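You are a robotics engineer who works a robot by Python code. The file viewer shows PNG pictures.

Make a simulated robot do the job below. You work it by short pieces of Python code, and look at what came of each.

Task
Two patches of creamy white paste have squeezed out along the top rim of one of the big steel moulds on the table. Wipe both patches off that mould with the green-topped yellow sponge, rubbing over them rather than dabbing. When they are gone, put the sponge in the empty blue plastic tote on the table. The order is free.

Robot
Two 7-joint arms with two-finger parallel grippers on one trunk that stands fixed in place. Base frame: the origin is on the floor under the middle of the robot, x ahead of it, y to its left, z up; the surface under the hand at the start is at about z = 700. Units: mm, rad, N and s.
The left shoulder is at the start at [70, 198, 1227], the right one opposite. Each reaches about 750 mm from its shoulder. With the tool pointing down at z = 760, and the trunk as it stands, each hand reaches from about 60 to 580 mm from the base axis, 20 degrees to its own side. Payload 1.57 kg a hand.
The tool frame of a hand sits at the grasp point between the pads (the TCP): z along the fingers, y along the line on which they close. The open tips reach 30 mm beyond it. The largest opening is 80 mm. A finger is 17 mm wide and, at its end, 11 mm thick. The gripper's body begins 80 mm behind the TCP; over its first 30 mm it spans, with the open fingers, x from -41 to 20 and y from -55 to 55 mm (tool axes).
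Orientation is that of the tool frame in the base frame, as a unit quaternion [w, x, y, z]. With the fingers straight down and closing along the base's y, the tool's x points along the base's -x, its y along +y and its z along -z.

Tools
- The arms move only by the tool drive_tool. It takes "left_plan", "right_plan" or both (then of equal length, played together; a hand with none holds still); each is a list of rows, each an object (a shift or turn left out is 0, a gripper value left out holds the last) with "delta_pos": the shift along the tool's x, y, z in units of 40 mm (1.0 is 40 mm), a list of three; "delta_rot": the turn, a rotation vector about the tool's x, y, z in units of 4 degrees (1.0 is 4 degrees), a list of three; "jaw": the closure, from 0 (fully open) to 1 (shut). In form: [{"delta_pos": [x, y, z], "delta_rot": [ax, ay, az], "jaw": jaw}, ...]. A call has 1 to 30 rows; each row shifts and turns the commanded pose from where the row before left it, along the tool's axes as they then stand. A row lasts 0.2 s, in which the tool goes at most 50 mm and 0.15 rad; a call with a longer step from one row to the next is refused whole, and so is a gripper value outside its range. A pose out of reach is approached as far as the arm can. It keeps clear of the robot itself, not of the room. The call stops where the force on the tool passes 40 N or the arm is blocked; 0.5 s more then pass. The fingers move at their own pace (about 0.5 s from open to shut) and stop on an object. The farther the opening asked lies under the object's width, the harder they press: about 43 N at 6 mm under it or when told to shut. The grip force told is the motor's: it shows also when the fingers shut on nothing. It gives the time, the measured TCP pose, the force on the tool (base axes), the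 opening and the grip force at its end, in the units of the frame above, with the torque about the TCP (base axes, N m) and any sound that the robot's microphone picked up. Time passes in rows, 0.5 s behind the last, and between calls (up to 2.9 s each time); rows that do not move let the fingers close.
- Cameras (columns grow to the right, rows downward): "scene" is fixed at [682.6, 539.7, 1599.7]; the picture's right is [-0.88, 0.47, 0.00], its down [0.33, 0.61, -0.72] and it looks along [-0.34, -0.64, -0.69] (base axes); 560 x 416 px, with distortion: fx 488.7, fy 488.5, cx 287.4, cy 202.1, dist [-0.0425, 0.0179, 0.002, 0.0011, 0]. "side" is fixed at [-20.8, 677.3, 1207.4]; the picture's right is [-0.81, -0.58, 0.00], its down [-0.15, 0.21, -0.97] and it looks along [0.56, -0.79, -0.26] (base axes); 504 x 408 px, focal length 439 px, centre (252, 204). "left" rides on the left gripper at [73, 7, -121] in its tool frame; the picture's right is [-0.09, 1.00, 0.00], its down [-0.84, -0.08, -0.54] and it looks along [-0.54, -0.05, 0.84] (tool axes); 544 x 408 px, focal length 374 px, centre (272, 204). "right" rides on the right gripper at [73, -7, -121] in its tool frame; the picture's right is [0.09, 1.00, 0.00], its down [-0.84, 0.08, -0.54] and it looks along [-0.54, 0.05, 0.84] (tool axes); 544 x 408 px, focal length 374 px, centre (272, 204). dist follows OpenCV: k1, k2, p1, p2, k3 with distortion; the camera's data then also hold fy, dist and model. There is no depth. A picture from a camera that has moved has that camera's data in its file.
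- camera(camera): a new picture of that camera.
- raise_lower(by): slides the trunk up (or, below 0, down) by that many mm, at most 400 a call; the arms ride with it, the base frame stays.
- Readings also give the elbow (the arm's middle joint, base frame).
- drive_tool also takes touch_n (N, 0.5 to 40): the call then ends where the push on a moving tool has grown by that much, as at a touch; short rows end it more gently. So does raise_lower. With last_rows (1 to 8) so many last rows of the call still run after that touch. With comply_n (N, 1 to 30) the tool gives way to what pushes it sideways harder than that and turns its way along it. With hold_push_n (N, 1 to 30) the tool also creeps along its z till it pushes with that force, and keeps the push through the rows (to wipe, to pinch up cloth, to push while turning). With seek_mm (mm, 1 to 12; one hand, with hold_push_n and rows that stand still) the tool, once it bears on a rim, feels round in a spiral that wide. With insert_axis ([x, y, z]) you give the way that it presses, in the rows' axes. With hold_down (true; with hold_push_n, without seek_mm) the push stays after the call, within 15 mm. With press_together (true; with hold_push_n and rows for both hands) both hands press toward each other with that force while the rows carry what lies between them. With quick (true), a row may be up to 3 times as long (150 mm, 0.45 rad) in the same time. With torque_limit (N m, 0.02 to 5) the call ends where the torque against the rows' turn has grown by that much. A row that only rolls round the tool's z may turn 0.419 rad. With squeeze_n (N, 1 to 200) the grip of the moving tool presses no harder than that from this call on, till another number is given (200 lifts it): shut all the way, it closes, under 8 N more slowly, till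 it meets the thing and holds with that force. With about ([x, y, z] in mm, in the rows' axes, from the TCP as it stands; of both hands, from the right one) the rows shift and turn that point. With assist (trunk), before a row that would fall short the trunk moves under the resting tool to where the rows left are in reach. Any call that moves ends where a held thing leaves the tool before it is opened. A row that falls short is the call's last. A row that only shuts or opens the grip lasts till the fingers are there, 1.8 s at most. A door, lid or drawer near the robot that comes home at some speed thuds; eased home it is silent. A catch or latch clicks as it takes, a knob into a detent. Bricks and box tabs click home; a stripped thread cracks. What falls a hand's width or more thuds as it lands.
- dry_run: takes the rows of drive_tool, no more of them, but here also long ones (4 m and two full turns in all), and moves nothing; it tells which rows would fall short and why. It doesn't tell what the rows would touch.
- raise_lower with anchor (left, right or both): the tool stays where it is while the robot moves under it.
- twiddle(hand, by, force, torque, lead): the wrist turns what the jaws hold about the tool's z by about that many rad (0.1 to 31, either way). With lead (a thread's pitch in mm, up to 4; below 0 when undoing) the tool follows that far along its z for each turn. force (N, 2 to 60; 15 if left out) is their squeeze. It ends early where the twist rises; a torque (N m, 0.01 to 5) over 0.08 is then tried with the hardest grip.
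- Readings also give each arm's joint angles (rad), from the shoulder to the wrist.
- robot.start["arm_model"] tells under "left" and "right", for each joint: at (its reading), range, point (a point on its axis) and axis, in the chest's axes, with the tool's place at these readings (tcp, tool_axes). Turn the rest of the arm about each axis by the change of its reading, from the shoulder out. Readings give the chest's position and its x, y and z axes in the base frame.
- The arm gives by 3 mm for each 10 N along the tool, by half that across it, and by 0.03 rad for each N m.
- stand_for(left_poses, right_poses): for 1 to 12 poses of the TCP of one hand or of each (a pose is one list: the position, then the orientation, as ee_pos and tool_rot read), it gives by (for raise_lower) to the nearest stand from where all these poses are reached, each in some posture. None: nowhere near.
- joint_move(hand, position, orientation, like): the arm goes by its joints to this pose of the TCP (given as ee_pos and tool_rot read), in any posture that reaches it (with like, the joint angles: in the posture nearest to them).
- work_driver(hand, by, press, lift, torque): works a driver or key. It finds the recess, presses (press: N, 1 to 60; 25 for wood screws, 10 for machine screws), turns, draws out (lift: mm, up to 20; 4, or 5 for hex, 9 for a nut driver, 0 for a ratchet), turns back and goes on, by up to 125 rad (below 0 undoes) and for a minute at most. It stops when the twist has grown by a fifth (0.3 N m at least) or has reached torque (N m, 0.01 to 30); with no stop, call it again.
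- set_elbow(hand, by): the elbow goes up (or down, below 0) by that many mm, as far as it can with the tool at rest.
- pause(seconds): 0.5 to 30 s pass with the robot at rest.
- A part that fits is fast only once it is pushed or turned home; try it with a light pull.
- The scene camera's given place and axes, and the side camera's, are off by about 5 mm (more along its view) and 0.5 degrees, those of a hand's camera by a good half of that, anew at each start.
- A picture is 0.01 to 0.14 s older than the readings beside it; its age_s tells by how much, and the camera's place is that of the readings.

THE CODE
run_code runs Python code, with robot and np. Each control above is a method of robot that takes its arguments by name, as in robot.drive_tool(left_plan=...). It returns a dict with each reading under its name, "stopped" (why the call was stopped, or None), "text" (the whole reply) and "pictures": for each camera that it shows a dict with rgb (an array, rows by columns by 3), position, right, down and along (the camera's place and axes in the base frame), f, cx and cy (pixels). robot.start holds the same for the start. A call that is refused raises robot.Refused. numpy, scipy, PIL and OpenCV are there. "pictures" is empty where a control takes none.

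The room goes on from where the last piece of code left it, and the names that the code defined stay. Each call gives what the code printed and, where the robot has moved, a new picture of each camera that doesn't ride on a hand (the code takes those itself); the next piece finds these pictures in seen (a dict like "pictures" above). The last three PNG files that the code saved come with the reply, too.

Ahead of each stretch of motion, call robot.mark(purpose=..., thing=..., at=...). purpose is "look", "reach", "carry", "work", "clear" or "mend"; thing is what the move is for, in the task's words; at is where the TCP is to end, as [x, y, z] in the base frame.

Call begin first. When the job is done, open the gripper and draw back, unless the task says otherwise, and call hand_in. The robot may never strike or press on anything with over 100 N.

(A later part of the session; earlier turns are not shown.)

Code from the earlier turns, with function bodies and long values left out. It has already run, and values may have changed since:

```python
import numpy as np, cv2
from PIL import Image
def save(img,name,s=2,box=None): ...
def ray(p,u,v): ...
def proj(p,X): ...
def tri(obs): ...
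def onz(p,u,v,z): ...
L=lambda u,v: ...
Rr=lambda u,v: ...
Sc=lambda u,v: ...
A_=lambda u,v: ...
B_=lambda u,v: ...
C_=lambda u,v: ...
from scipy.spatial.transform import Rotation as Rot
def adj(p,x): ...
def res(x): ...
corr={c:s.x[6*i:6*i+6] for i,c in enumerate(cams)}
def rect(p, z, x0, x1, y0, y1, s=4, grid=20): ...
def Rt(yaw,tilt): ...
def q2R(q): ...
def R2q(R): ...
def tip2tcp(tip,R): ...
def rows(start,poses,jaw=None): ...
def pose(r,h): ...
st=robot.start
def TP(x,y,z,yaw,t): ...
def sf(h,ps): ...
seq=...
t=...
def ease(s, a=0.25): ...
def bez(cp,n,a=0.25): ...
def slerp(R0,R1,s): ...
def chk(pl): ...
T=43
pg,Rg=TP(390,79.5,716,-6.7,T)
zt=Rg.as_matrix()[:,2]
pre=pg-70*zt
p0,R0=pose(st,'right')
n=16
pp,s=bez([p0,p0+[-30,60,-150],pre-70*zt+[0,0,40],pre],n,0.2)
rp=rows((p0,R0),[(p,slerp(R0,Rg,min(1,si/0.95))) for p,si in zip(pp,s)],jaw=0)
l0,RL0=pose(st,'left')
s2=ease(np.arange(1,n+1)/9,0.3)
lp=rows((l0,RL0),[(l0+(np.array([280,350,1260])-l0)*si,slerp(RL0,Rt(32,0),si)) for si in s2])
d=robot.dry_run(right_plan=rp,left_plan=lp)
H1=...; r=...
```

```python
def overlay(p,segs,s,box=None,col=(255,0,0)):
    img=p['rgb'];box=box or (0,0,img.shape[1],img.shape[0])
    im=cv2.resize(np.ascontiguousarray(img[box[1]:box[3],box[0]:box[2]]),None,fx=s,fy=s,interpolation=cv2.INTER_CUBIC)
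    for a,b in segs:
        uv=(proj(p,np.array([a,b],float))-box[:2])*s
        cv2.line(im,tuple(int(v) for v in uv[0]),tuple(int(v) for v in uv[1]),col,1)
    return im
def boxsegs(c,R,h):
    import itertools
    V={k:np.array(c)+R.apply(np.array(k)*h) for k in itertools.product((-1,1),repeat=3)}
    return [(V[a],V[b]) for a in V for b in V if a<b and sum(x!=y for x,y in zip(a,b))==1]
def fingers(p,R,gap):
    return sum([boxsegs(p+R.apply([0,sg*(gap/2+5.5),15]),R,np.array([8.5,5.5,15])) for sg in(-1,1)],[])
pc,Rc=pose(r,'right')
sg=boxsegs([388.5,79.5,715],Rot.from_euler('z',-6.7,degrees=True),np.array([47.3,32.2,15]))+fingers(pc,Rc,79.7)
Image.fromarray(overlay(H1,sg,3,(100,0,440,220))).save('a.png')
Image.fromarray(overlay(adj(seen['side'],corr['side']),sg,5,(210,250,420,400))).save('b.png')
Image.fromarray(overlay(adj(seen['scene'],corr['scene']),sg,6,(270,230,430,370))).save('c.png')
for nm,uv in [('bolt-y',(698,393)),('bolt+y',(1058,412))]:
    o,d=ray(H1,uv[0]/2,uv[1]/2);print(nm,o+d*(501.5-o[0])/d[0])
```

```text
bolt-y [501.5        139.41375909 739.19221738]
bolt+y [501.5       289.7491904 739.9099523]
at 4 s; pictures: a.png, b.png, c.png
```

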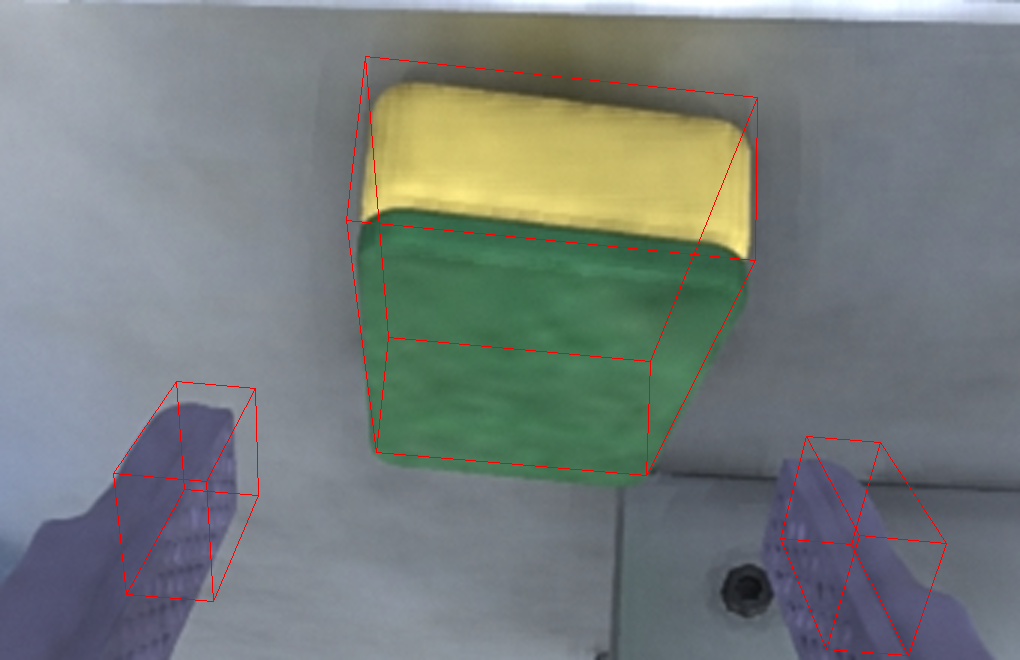

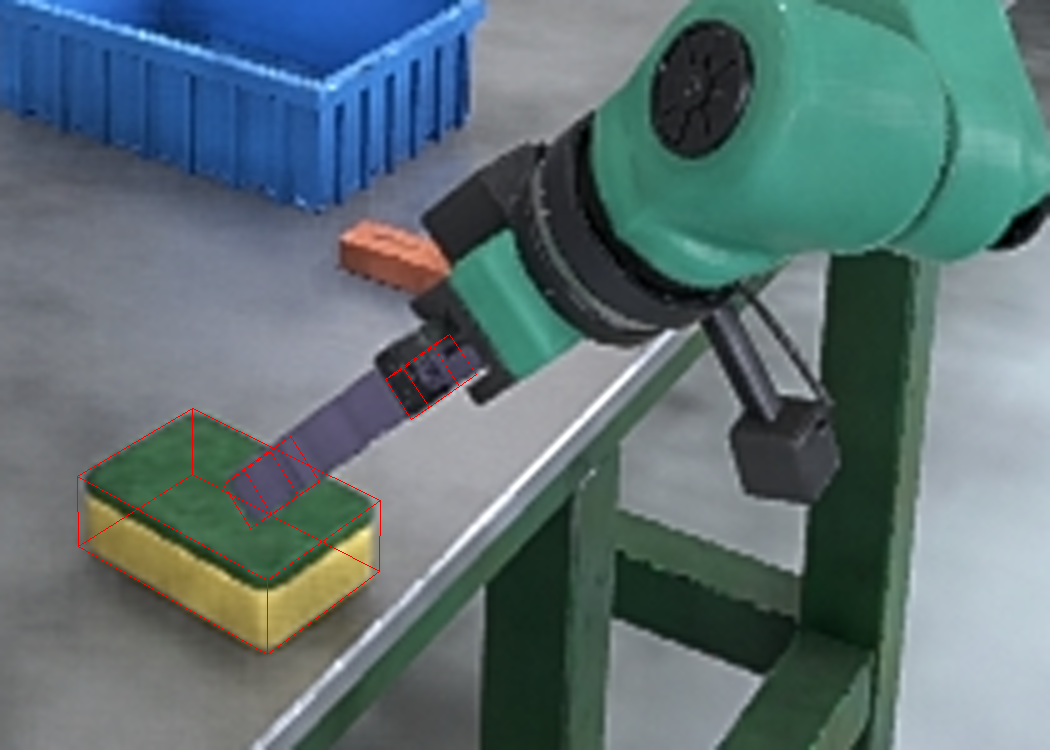

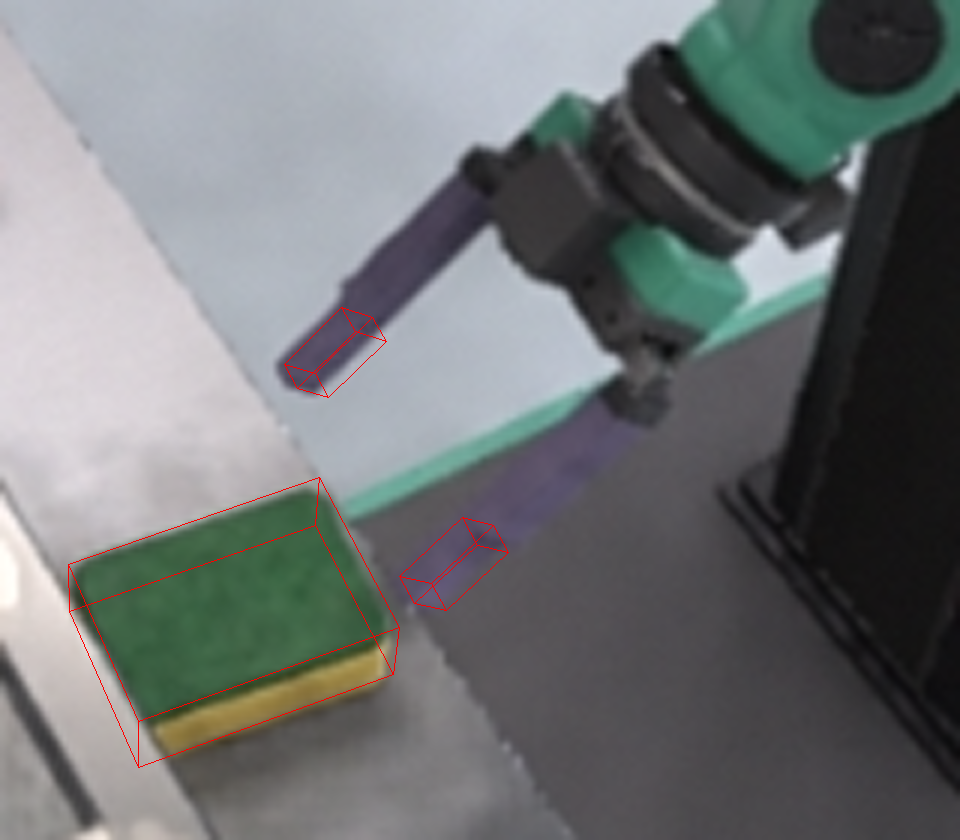

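```python
pg,Rg=TP(390,81,716.5,-6.7,T)
pp,s=bez([pc,pg],5,0.35)
rp=rows((pc,Rc),[(p,slerp(Rc,Rg,si)) for p,si in zip(pp,s)],jaw=0)+[{'jaw':0},{'jaw':1}]
robot.mark(purpose='reach',thing='green-topped yellow sponge',at=pg.round().tolist())
r=robot.drive_tool(right_plan=rp,squeeze_n=25);print(r['text']);print(pg)
H2=robot.camera(camera='right')['pictures']['right'];save(H2['rgb'],'right.png')
save(robot.camera(camera='side')['pictures']['side']['rgb'],'b.png',6,(210,280,380,400))
```

```text
time: 8.8
left_ee_pos: [280.0, 351.1, 1259.3]
left_tool_rot: [-0.001, -0.271, 0.962, 0.0]
left_ft_force: [0.7, -1.4, 0.8]
left_mean force: [0.08, 0.06, -0.06]
left_ft_torque: [-0.02, 0.03, 0.04]
left_finger_gap: 80.1
left_grasp_force: 0.0
left_joint angles: [0.559, 2.133, -0.099, 1.756, -0.97, 1.948, -2.478]
left_elbow: [26.1, 410.9, 1352.7]
right_ee_pos: [371.3, 82.7, 743.0]
right_tool_rot: [0.367, 0.056, 0.928, -0.023]
right_ft_force: [-0.2, -0.3, 6.6]
right_mean force: [-0.06, -0.07, 2.56]
right_ft_torque: [-0.05, -0.08, -0.01]
right_finger_gap: 20.0
right_grasp_force: 17.8
right_joint angles: [0.836, -0.11, -2.253, 1.276, 0.192, -1.375, 2.297]
right_elbow: [241.1, -152.6, 1048.7]
right joints allow a turn about the tool's z of: [1.222, -5.411]
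trunk travel left (down, up): [-800.0, 140.0]
chest position: [1.6, 2.2, 1227.2]
chest axes: [[1.0, 0.0, -0.0008], [0.0, 1.0, -0.0014], [0.0008, 0.0014, 1.0]]
[369.67977737  83.38707754 738.44061105]
at 9 s; pictures: scene, side, right.png, b.png
```

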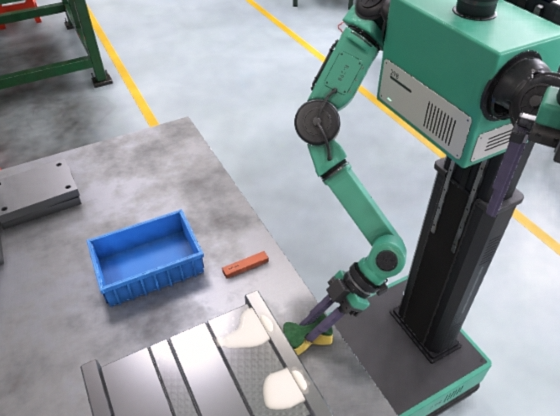

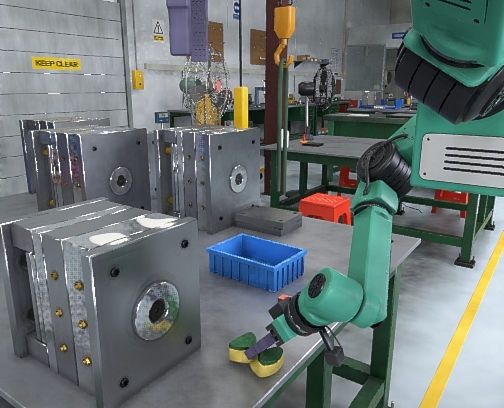

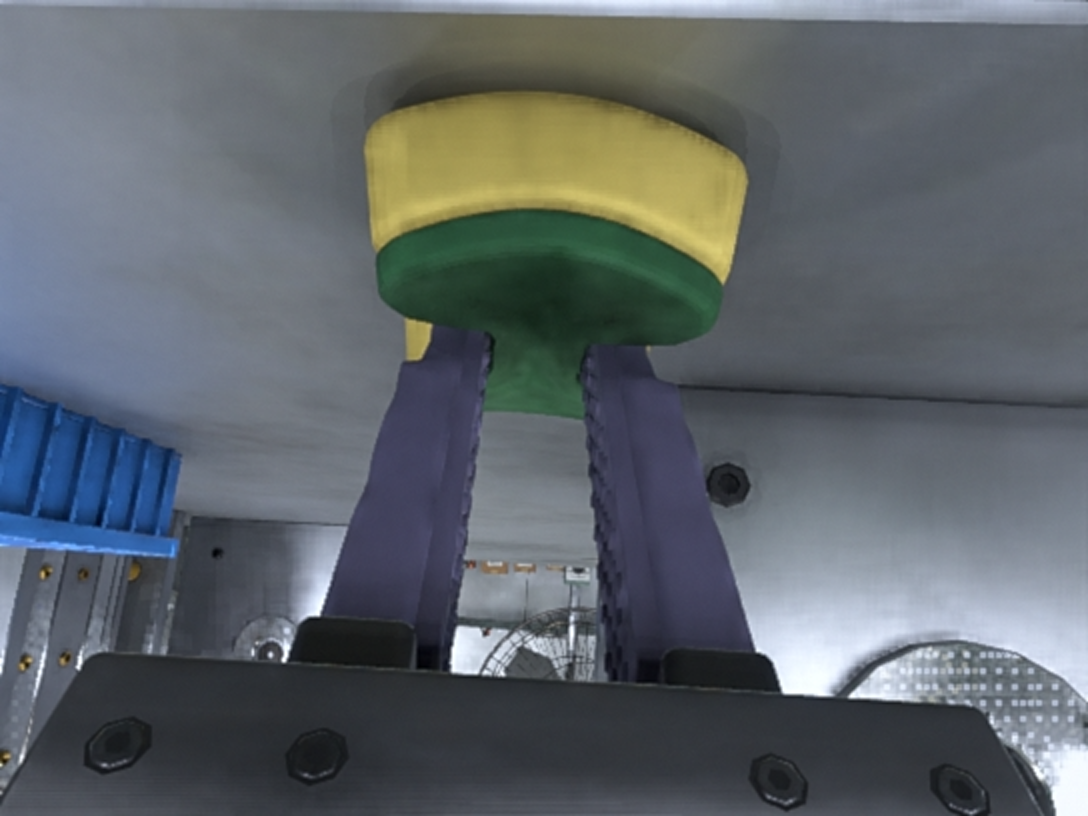

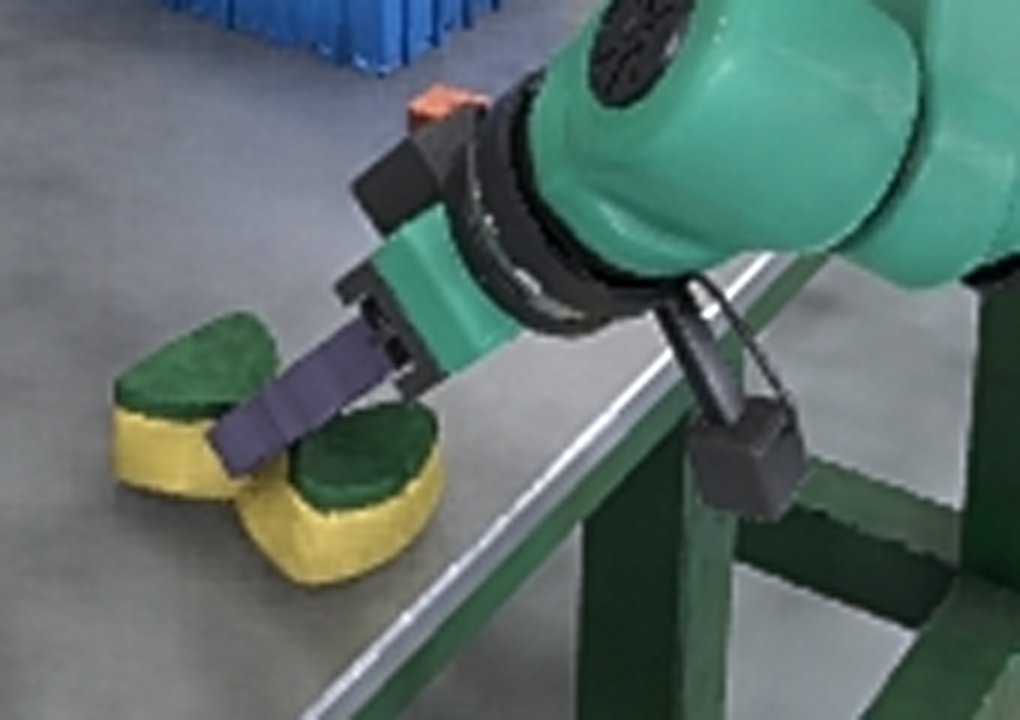

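```python
c=robot.camera(camera='scene');print(c['text'],c.keys())
save(c['pictures']['scene']['rgb'],'a.png',8,(265,270,385,370))
H3=robot.camera(camera='right')['pictures']['right'];save(H3['rgb'],'right.png',4,(140,20,420,240))
H4=robot.camera(camera='left')['pictures']['left'];save(H4['rgb'],'left.png')
```

```text
taken dict_keys(['stopped', 'text', 'taken', 'pictures'])
at 9 s; pictures: a.png, right.png, left.png
```

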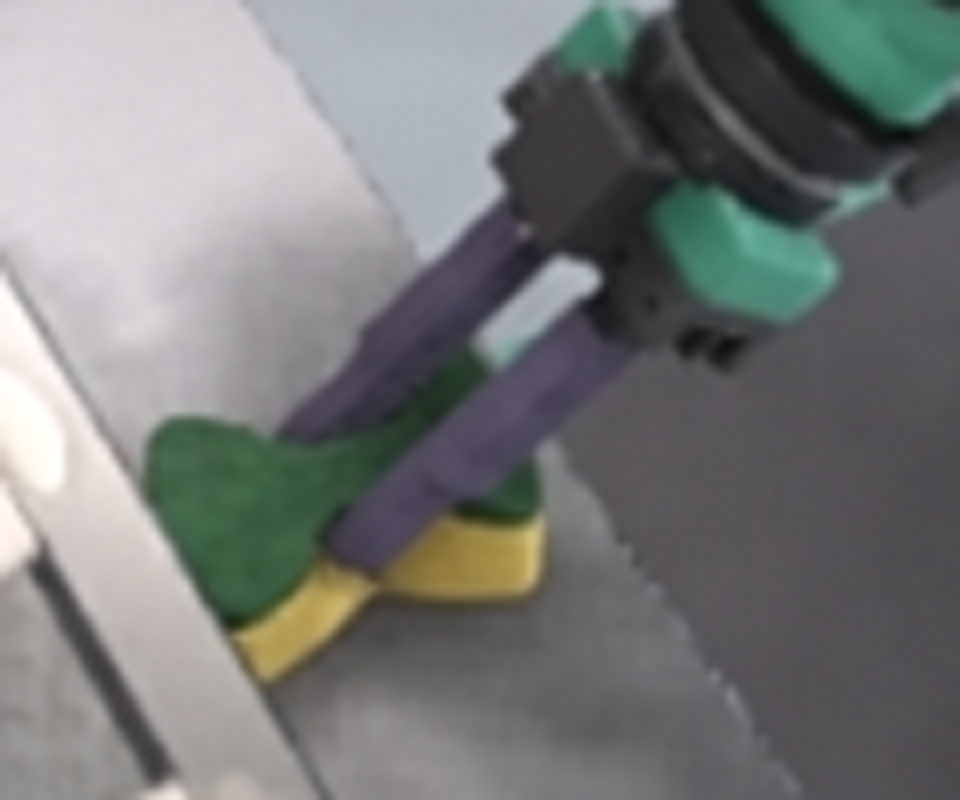

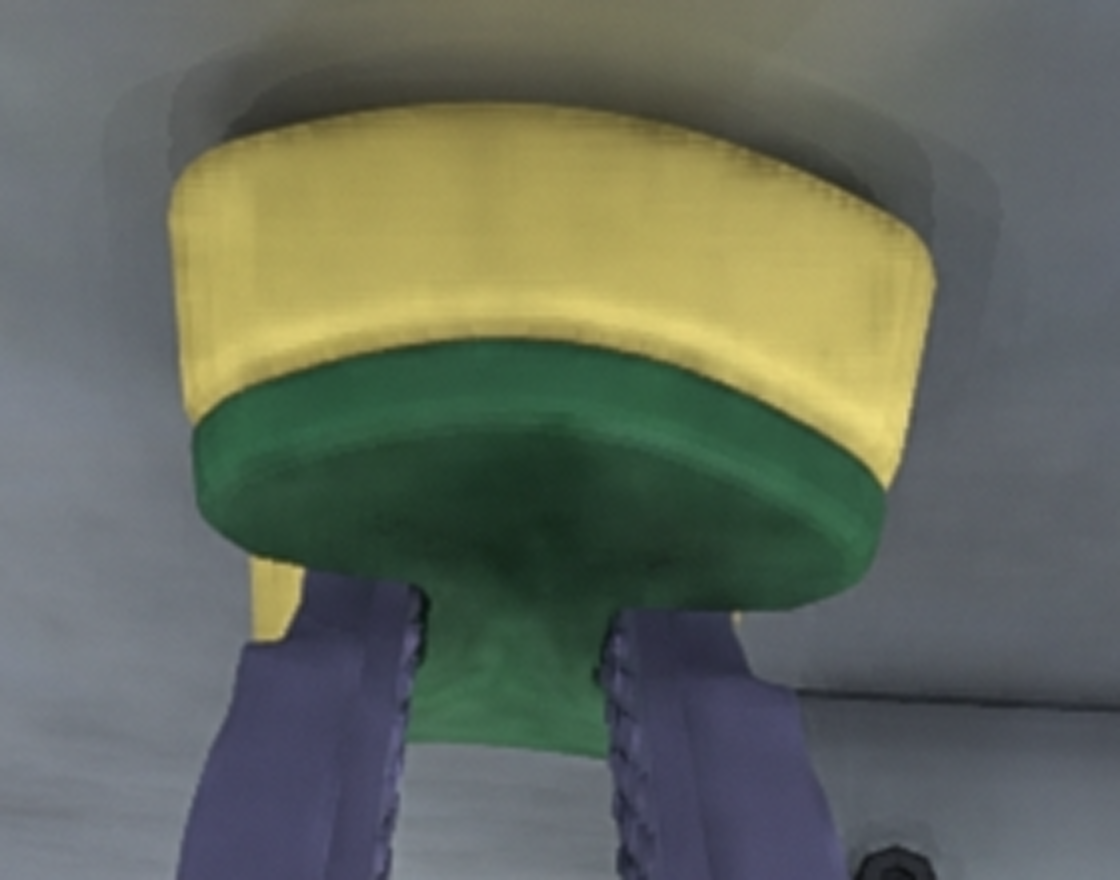

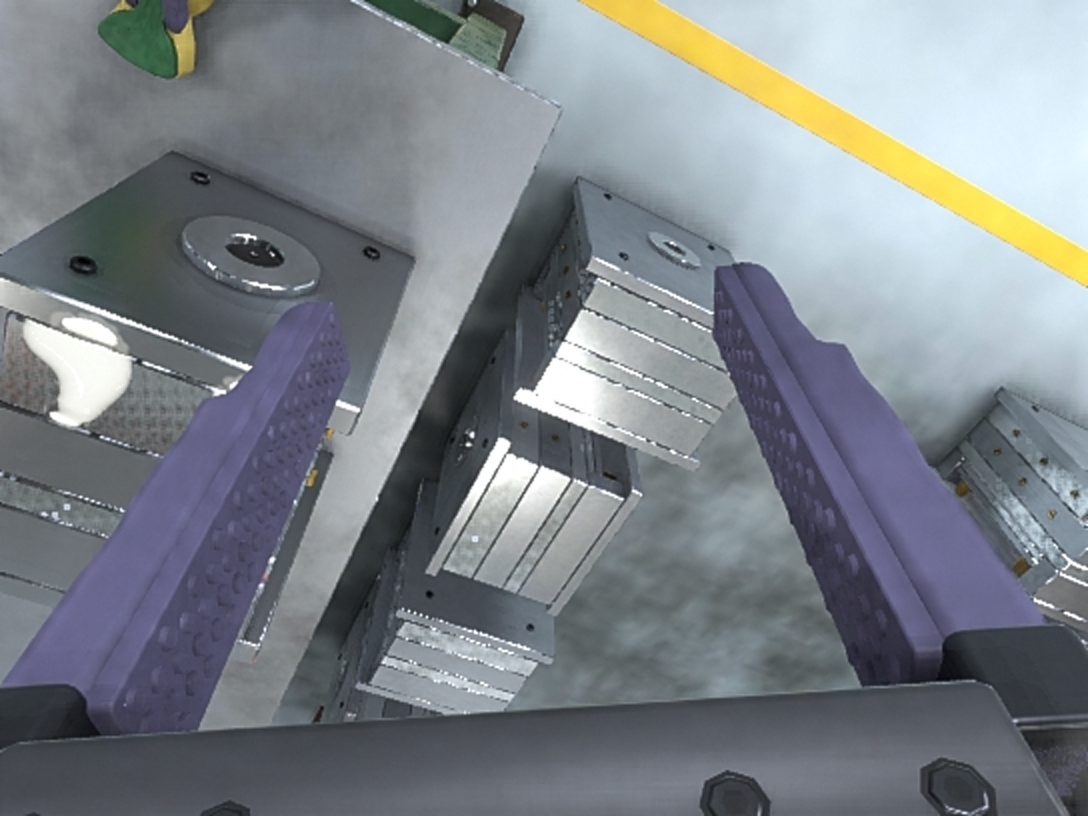

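```python
pc,Rc=pose(r,'right');tip0=pc+30*Rc.as_matrix()[:,2];print(tip0)
n=18
tp,s=bez([tip0,[380,78,1080],[390,110,1090],[505,235,1070],[535,258,1012]],n,0.2)
Rw=Rt(43,T)
poses=[]
for t_,si in zip(tp,s):
    R=slerp(Rc,Rw,np.clip((si-0.05)/0.8,0,1));poses.append((tip2tcp(t_,R),R))
print(tp.round())
rp=rows((pc,Rc),poses);chk(rp)
d=robot.dry_run(right_plan=rp);print(d['text'])
```

```text
[391.66668941  80.18507811 721.11682998]
[[ 392.   80.  726.]
 [ 391.   80.  742.]
 [ 390.   80.  767.]
 [ 389.   80.  802.]
 [ 389.   81.  839.]
 [ 388.   83.  876.]
 [ 389.   86.  913.]
 [ 391.   90.  950.]
 [ 395.   98.  986.]
 [ 402.  110. 1019.]
 [ 417.  130. 1047.]
 [ 438.  156. 1060.]
 [ 462.  184. 1061.]
 [ 486.  211. 1054.]
 [ 509.  234. 1041.]
 [ 524.  249. 1027.]
 [ 533.  256. 1016.]
 [ 535.  258. 1012.]]
max step 36.9 max turn 0.076 rows 18
every row is in reach
at 9 s; pictures: scene, side
```

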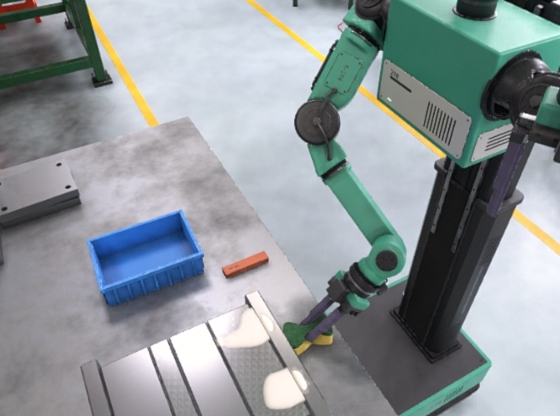

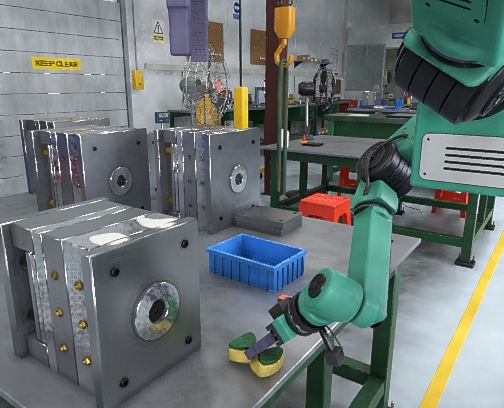

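```python
robot.mark(purpose='carry',thing='sponge, to the paste patches on the mould',at=poses[-1][0].round().tolist())
r=robot.drive_tool(right_plan=rp);print(r['text']);print(poses[-1][0])
H=robot.camera(camera='right')['pictures']['right'];save(H['rgb'],'right.png')
save(robot.camera(camera='side')['pictures']['side']['rgb'],'b.png',5,(40,130,240,280))
```

```text
time: 12.8
left_ee_pos: [280.2, 351.1, 1259.4]
left_tool_rot: [-0.001, -0.271, 0.962, 0.0]
left_ft_force: [-0.1, -0.8, 0.7]
left_ft_torque: [0.01, 0.0, -0.01]
left_finger_gap: 80.1
left_grasp_force: 0.1
left_joint angles: [0.555, 2.136, -0.093, 1.752, -0.967, 1.953, -2.478]
left_elbow: [23.1, 410.8, 1350.5]
right_ee_pos: [518.8, 247.4, 1030.5]
right_tool_rot: [0.339, -0.341, 0.866, 0.136]
right_ft_force: [0.5, -0.5, 1.1]
right_ft_torque: [-0.01, -0.02, -0.01]
right_finger_gap: 3.0
right_grasp_force: 26.6
right_joint angles: [1.419, -0.164, -1.655, 1.293, 0.86, -0.946, 0.937]
right_elbow: [305.7, -131.4, 1184.2]
right joints allow a turn about the tool's z of: [2.269, -3.84]
trunk travel left (down, up): [-800.0, 140.0]
chest position: [1.8, 1.7, 1224.9]
chest axes: [[1.0, 0.0, -0.0016], [0.0, 1.0, -0.0018], [0.0016, 0.0018, 1.0]]
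[ 520.03653925  244.04634711 1033.94061105]
at 13 s; pictures: scene, side, right.png, b.png
```

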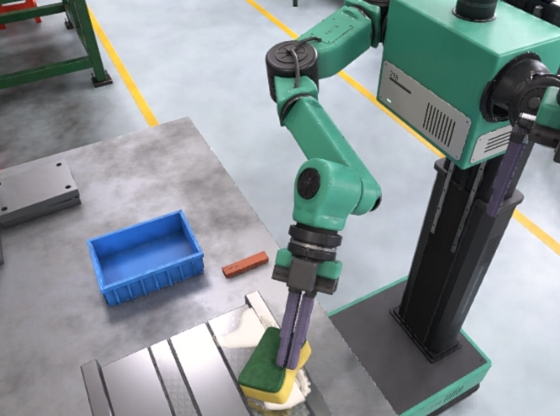

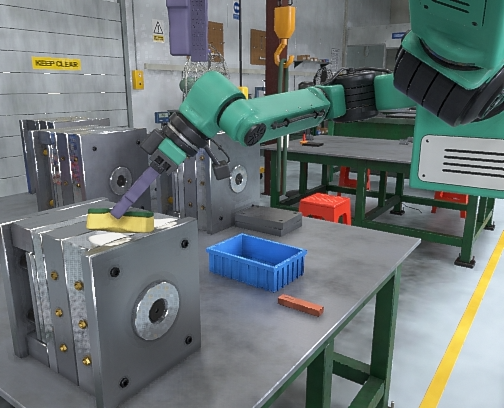

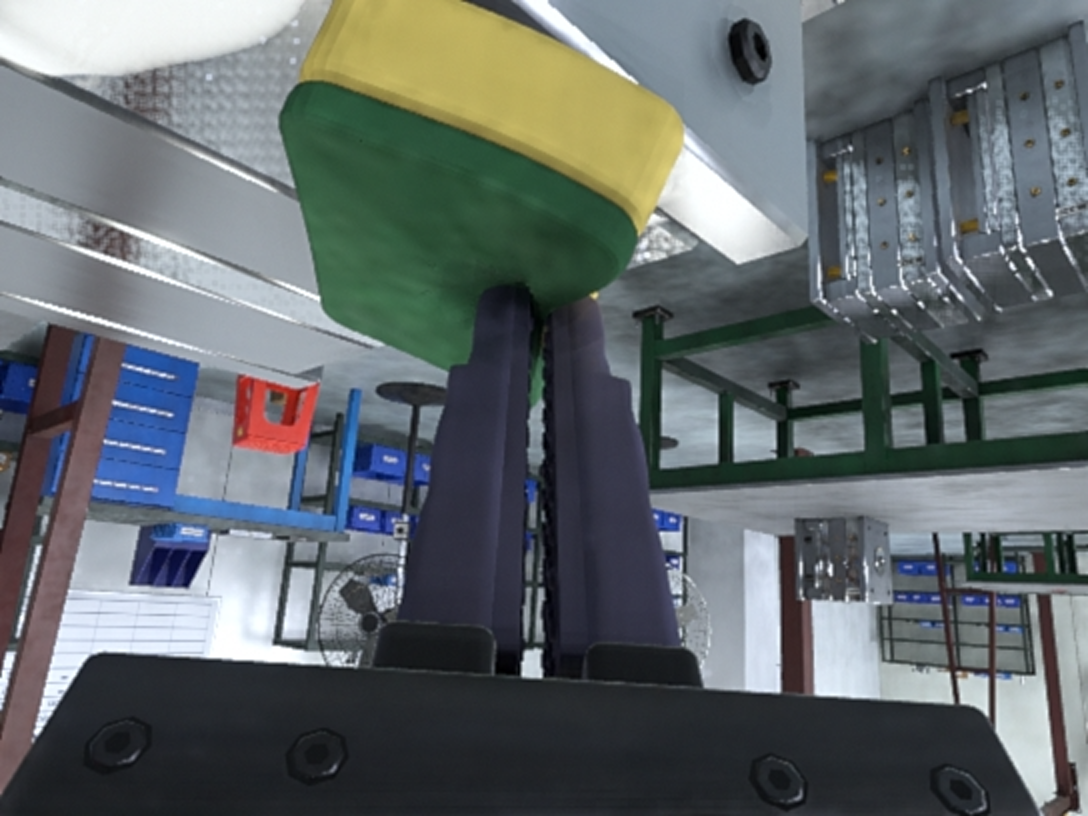

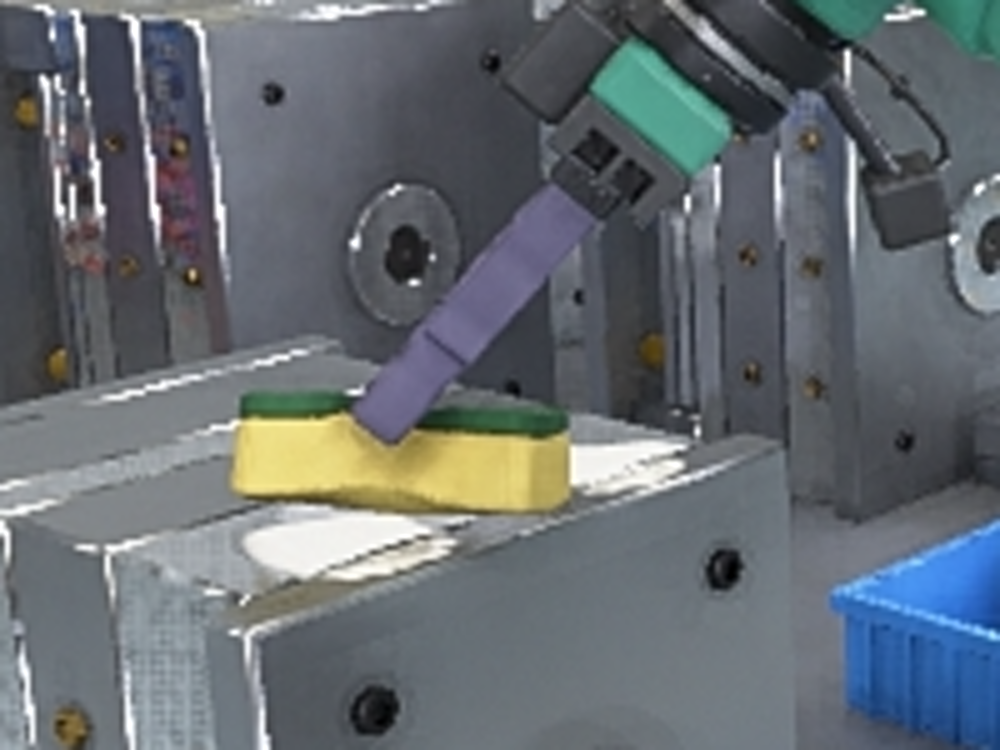

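```python
S1=robot.camera(camera='scene')['pictures']['scene'];D1=robot.camera(camera='side')['pictures']['side'];L1=robot.camera(camera='left')['pictures']['left'];R1=robot.camera(camera='right')['pictures']['right']
save(S1['rgb'],'a.png',9,(220,305,335,416))
save(L1['rgb'],'left.png',4,(0,60,220,290))
im=(255*(R1['rgb']/255.)**0.6).astype(np.uint8);save(im,'right.png',4,(120,0,370,230))
```

```text
at 13 s; pictures: a.png, left.png, right.png
```

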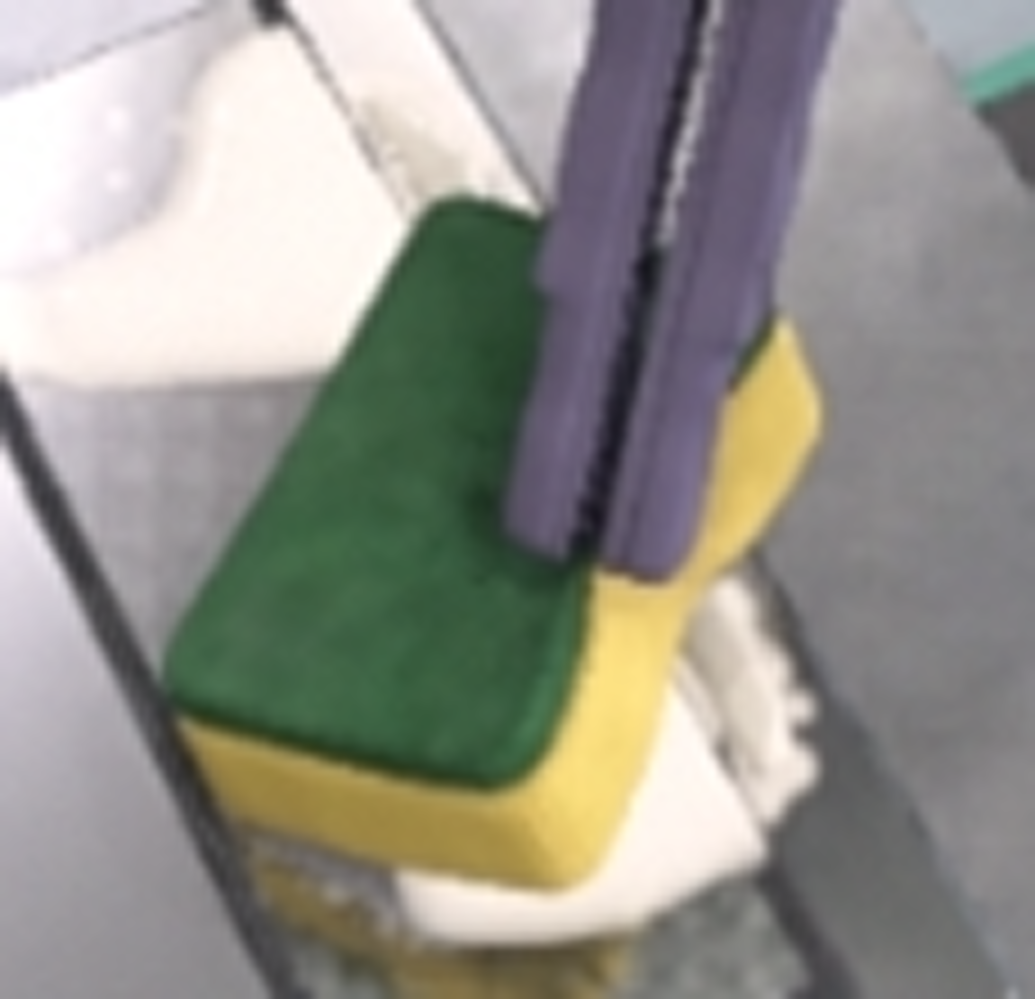

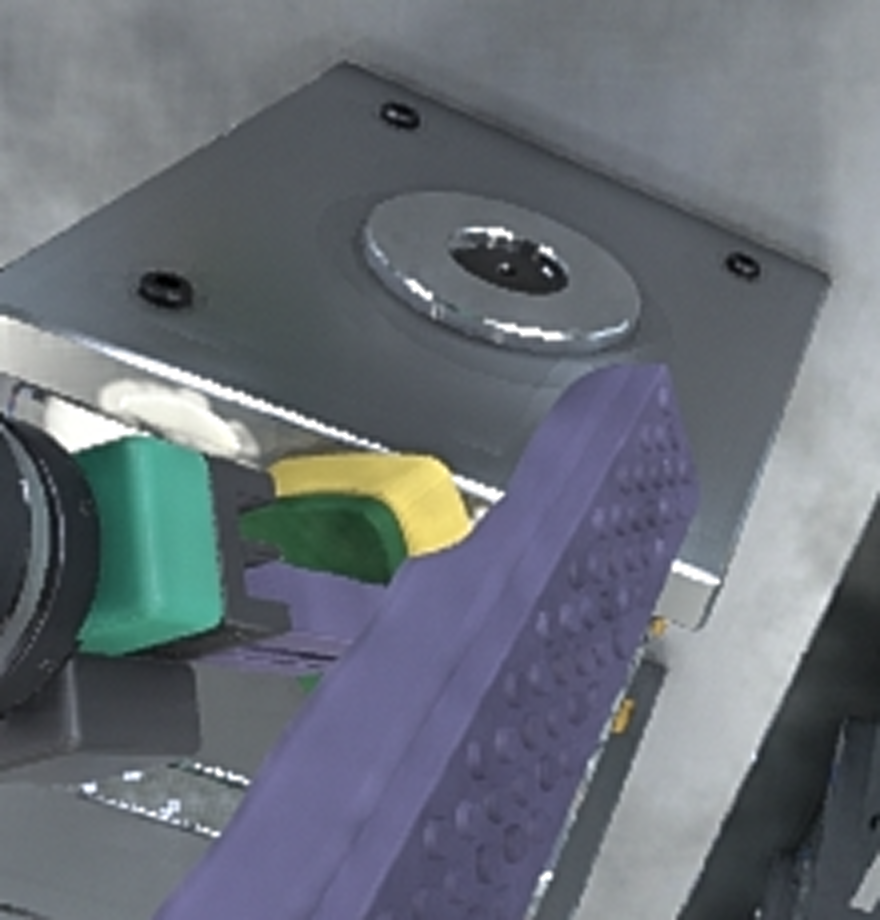

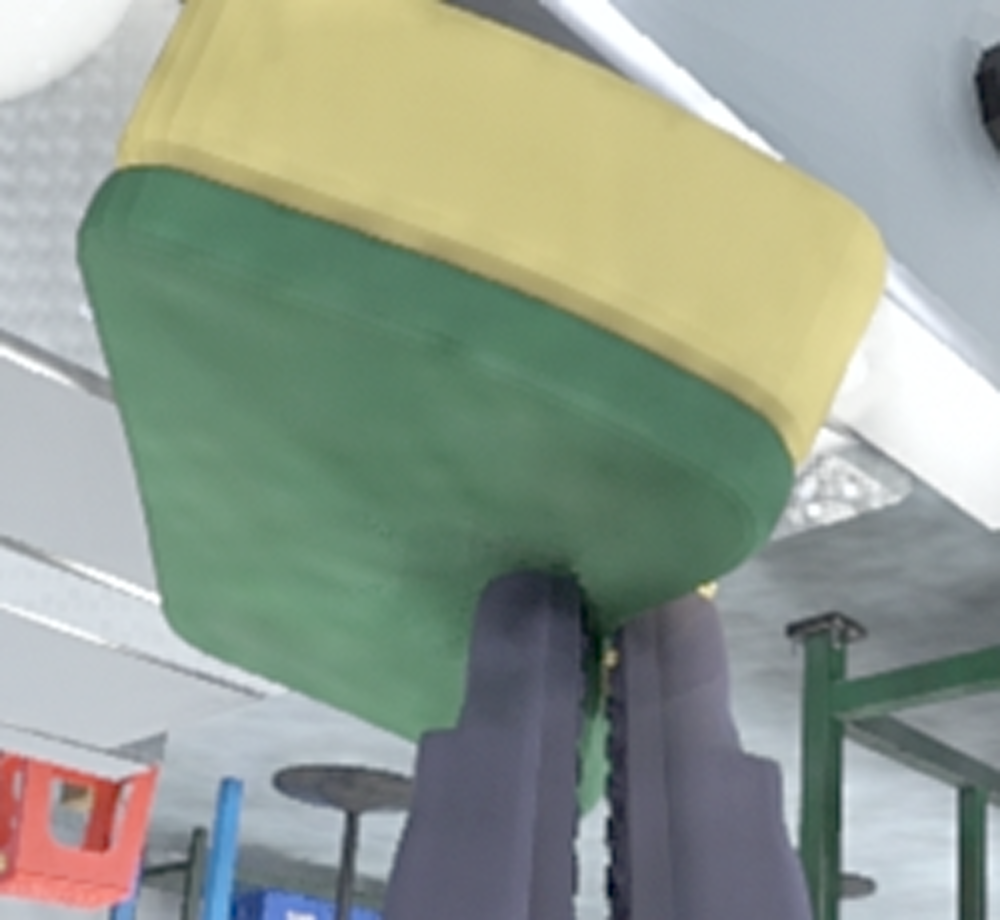

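```python
S1c=adj(S1,corr['scene']);D1c=adj(D1,corr['side'])
# hand camera: correct by the fingertips' offset seen before (turn of the camera)
def handfix(p):
    q=dict(p);q['cx']=p['cx']-5.0;q['cy']=p['cy']+5.0;return q
R1c=handfix(R1)
s_=lambda u,v:(S1c,220+u/9,305+v/9)
r_=lambda u,v:(R1c,120+u/4,v/4)
d_=lambda u,v:(D1c,40+u/5,130+v/5)
print('far -n top',tri([s_(168,680),r_(175,628)]))
print('near -n top',tri([s_(440,198),r_(85,235)]))
print('far +n top',tri([s_(525,775),d_(243,394)]))
print('far +n bottom',tri([s_(572,885),d_(238,492)]))
print('near +n bottom',tri([s_(820,415),d_(520,510),r_(880,240)]))
print('near +n seam',tri([s_(782,315),d_(515,437),r_(793,465)]))
pc,Rc=pose(r,'right');print('tip',pc+30*Rc.as_matrix()[:,2])
Image.fromarray(overlay(S1c,fingers(pc,Rc,3),9,(220,305,335,416))).save('a.png')
Image.fromarray(overlay(D1c,fingers(pc,Rc,3),8,(70,180,180,260))).save('b.png')
```

```text
far -n top (array([597.4, 243.8, 997.5]), [0.7, 0.7])
near -n top (array([526.8, 191.8, 998.9]), [0.8, 0.8])
far +n top (array([ 562.2,  287.3, 1018.1]), [1.9, 1.9])
far +n bottom (array([558.5, 293.6, 989.3]), [0.8, 0.8])
near +n bottom (array([487.7, 244.7, 984.8]), [1.5, 2.0, 1.5])
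near +n seam (array([ 492.3,  239.4, 1007.4]), [0.8, 1.7, 1.6])
tip [ 533.63701361  261.40734654 1008.5077907 ]
at 13 s; pictures: a.png, b.png
```

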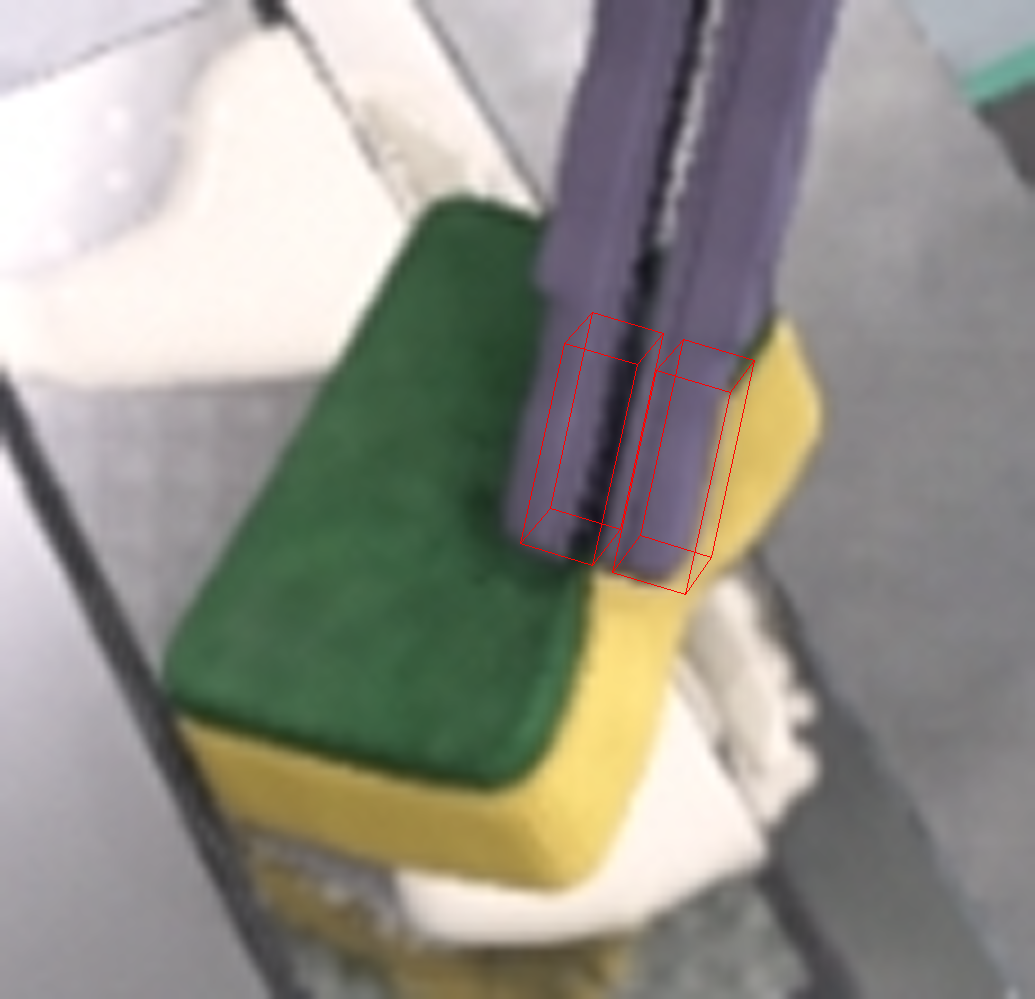

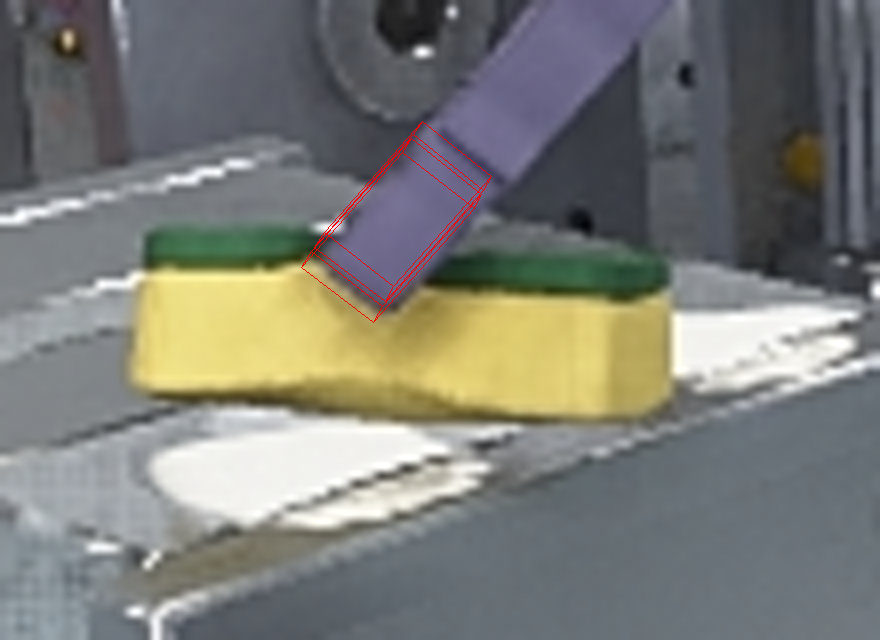

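```python
pc,Rc=pose(r,'right')
pe,Re=TP(538,240,1014,36,T)
low=pc+[0,0,-8]
rp=rows((pc,Rc),[(pc+[0,0,-4],Rc),(low,Rc)])+[{'jaw':0.8}]
pp,s=bez([low,low+[0,0,16],pe],4,0.3)
rp+=rows((low,Rc),[(p,slerp(Rc,Re,si)) for p,si in zip(pp,s)],jaw=[0.75,0.4,0,0])
chk(rp)
robot.mark(purpose='mend',thing='sponge that shifted in the grip',at=pe.round().tolist())
r=robot.drive_tool(right_plan=rp);print(r['text']);print(pe)
def snap():
    return (adj(robot.camera(camera='scene')['pictures']['scene'],corr['scene']),adj(robot.camera(camera='side')['pictures']['side'],corr['side']),handfix(robot.camera(camera='right')['pictures']['right']))
S2,D2,R2=snap()
save(R2['rgb'],'right.png');save(D2['rgb'],'b.png',8,(70,180,180,260));save(S2['rgb'],'a.png',9,(220,305,335,416))
```

```text
Traceback (most recent call last):
  File "code15", line 8, in <module>
    chk(rp)
    ~~~^^^^
  File "code7", line 14, in chk
    def chk(pl): print('max step',max(np.linalg.norm(x['delta_pos'])*40 for x in pl).round(1),'max turn',np.radians(max(np.linalg.norm(x['delta_rot'])*4 for x in pl)).round(3),'rows',len(pl))
                                  ~~~^^^^^^^^^^^^^^^^^^^^^^^^^^^^^^^^^^^^^^^^^^^^^^^
  File "code7", line 14, in <genexpr>
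    def chk(pl): print('max step',max(np.linalg.norm(x['delta_pos'])*40 for x in pl).round(1),'max turn',np.radians(max(np.linalg.norm(x['delta_rot'])*4 for x in pl)).round(3),'rows',len(pl))
                                                     ~^^^^^^^^^^^^^
KeyError: 'delta_pos'
at 13 s; pictures: none, as the robot has not moved
```

```python
def chk(pl): print('max step',round(max(np.linalg.norm(x.get('delta_pos',[0]))*40 for x in pl),1),'max turn',np.radians(max(np.linalg.norm(x.get('delta_rot',[0]))*4 for x in pl)).round(3),'rows',len(pl))
def snap():
    return (adj(robot.camera(camera='scene')['pictures']['scene'],corr['scene']),adj(robot.camera(camera='side')['pictures']['side'],corr['side']),handfix(robot.camera(camera='right')['pictures']['right']))
def show(r):
    p,R=pose(r,'right');z=R.as_matrix()[:,2]
    print('stopped',r['stopped'],'| tcp',p,'tip',(p+30*z).round(1),'yaw',np.degrees(np.arctan2(z[1],z[0])).round(1),'tilt',np.degrees(np.arccos(-z[2])).round(1),'roll',np.degrees(np.arcsin(R.as_matrix()[2,1])).round(1),'F',r['right_ft_force'],r.get('right_mean force'),'gap',r['right_finger_gap'],'grip',r['right_grasp_force'])
chk(rp)
robot.mark(purpose='mend',thing='sponge that shifted in the grip',at=pe.round().tolist())
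r=robot.drive_tool(right_plan=rp);show(r);print(pe)
S2,D2,R2=snap()
save(R2['rgb'],'right.png');save(D2['rgb'],'b.png',8,(70,180,180,260));save(S2['rgb'],'a.png',9,(220,305,335,416))
```

```text
max step 9.7 max turn 0.043 rows 7
stopped None | tcp [ 523.4  225.9 1033.8] tip [ 539.8  238.  1011.8] yaw 36.4 tilt 42.9 roll 0.2 F [-0.1, -0.3, 0.0] None gap 79.8 grip 0.1
[ 521.4475521   227.97394266 1035.94061105]
at 15 s; pictures: scene, side, right.png, b.png, a.png
```

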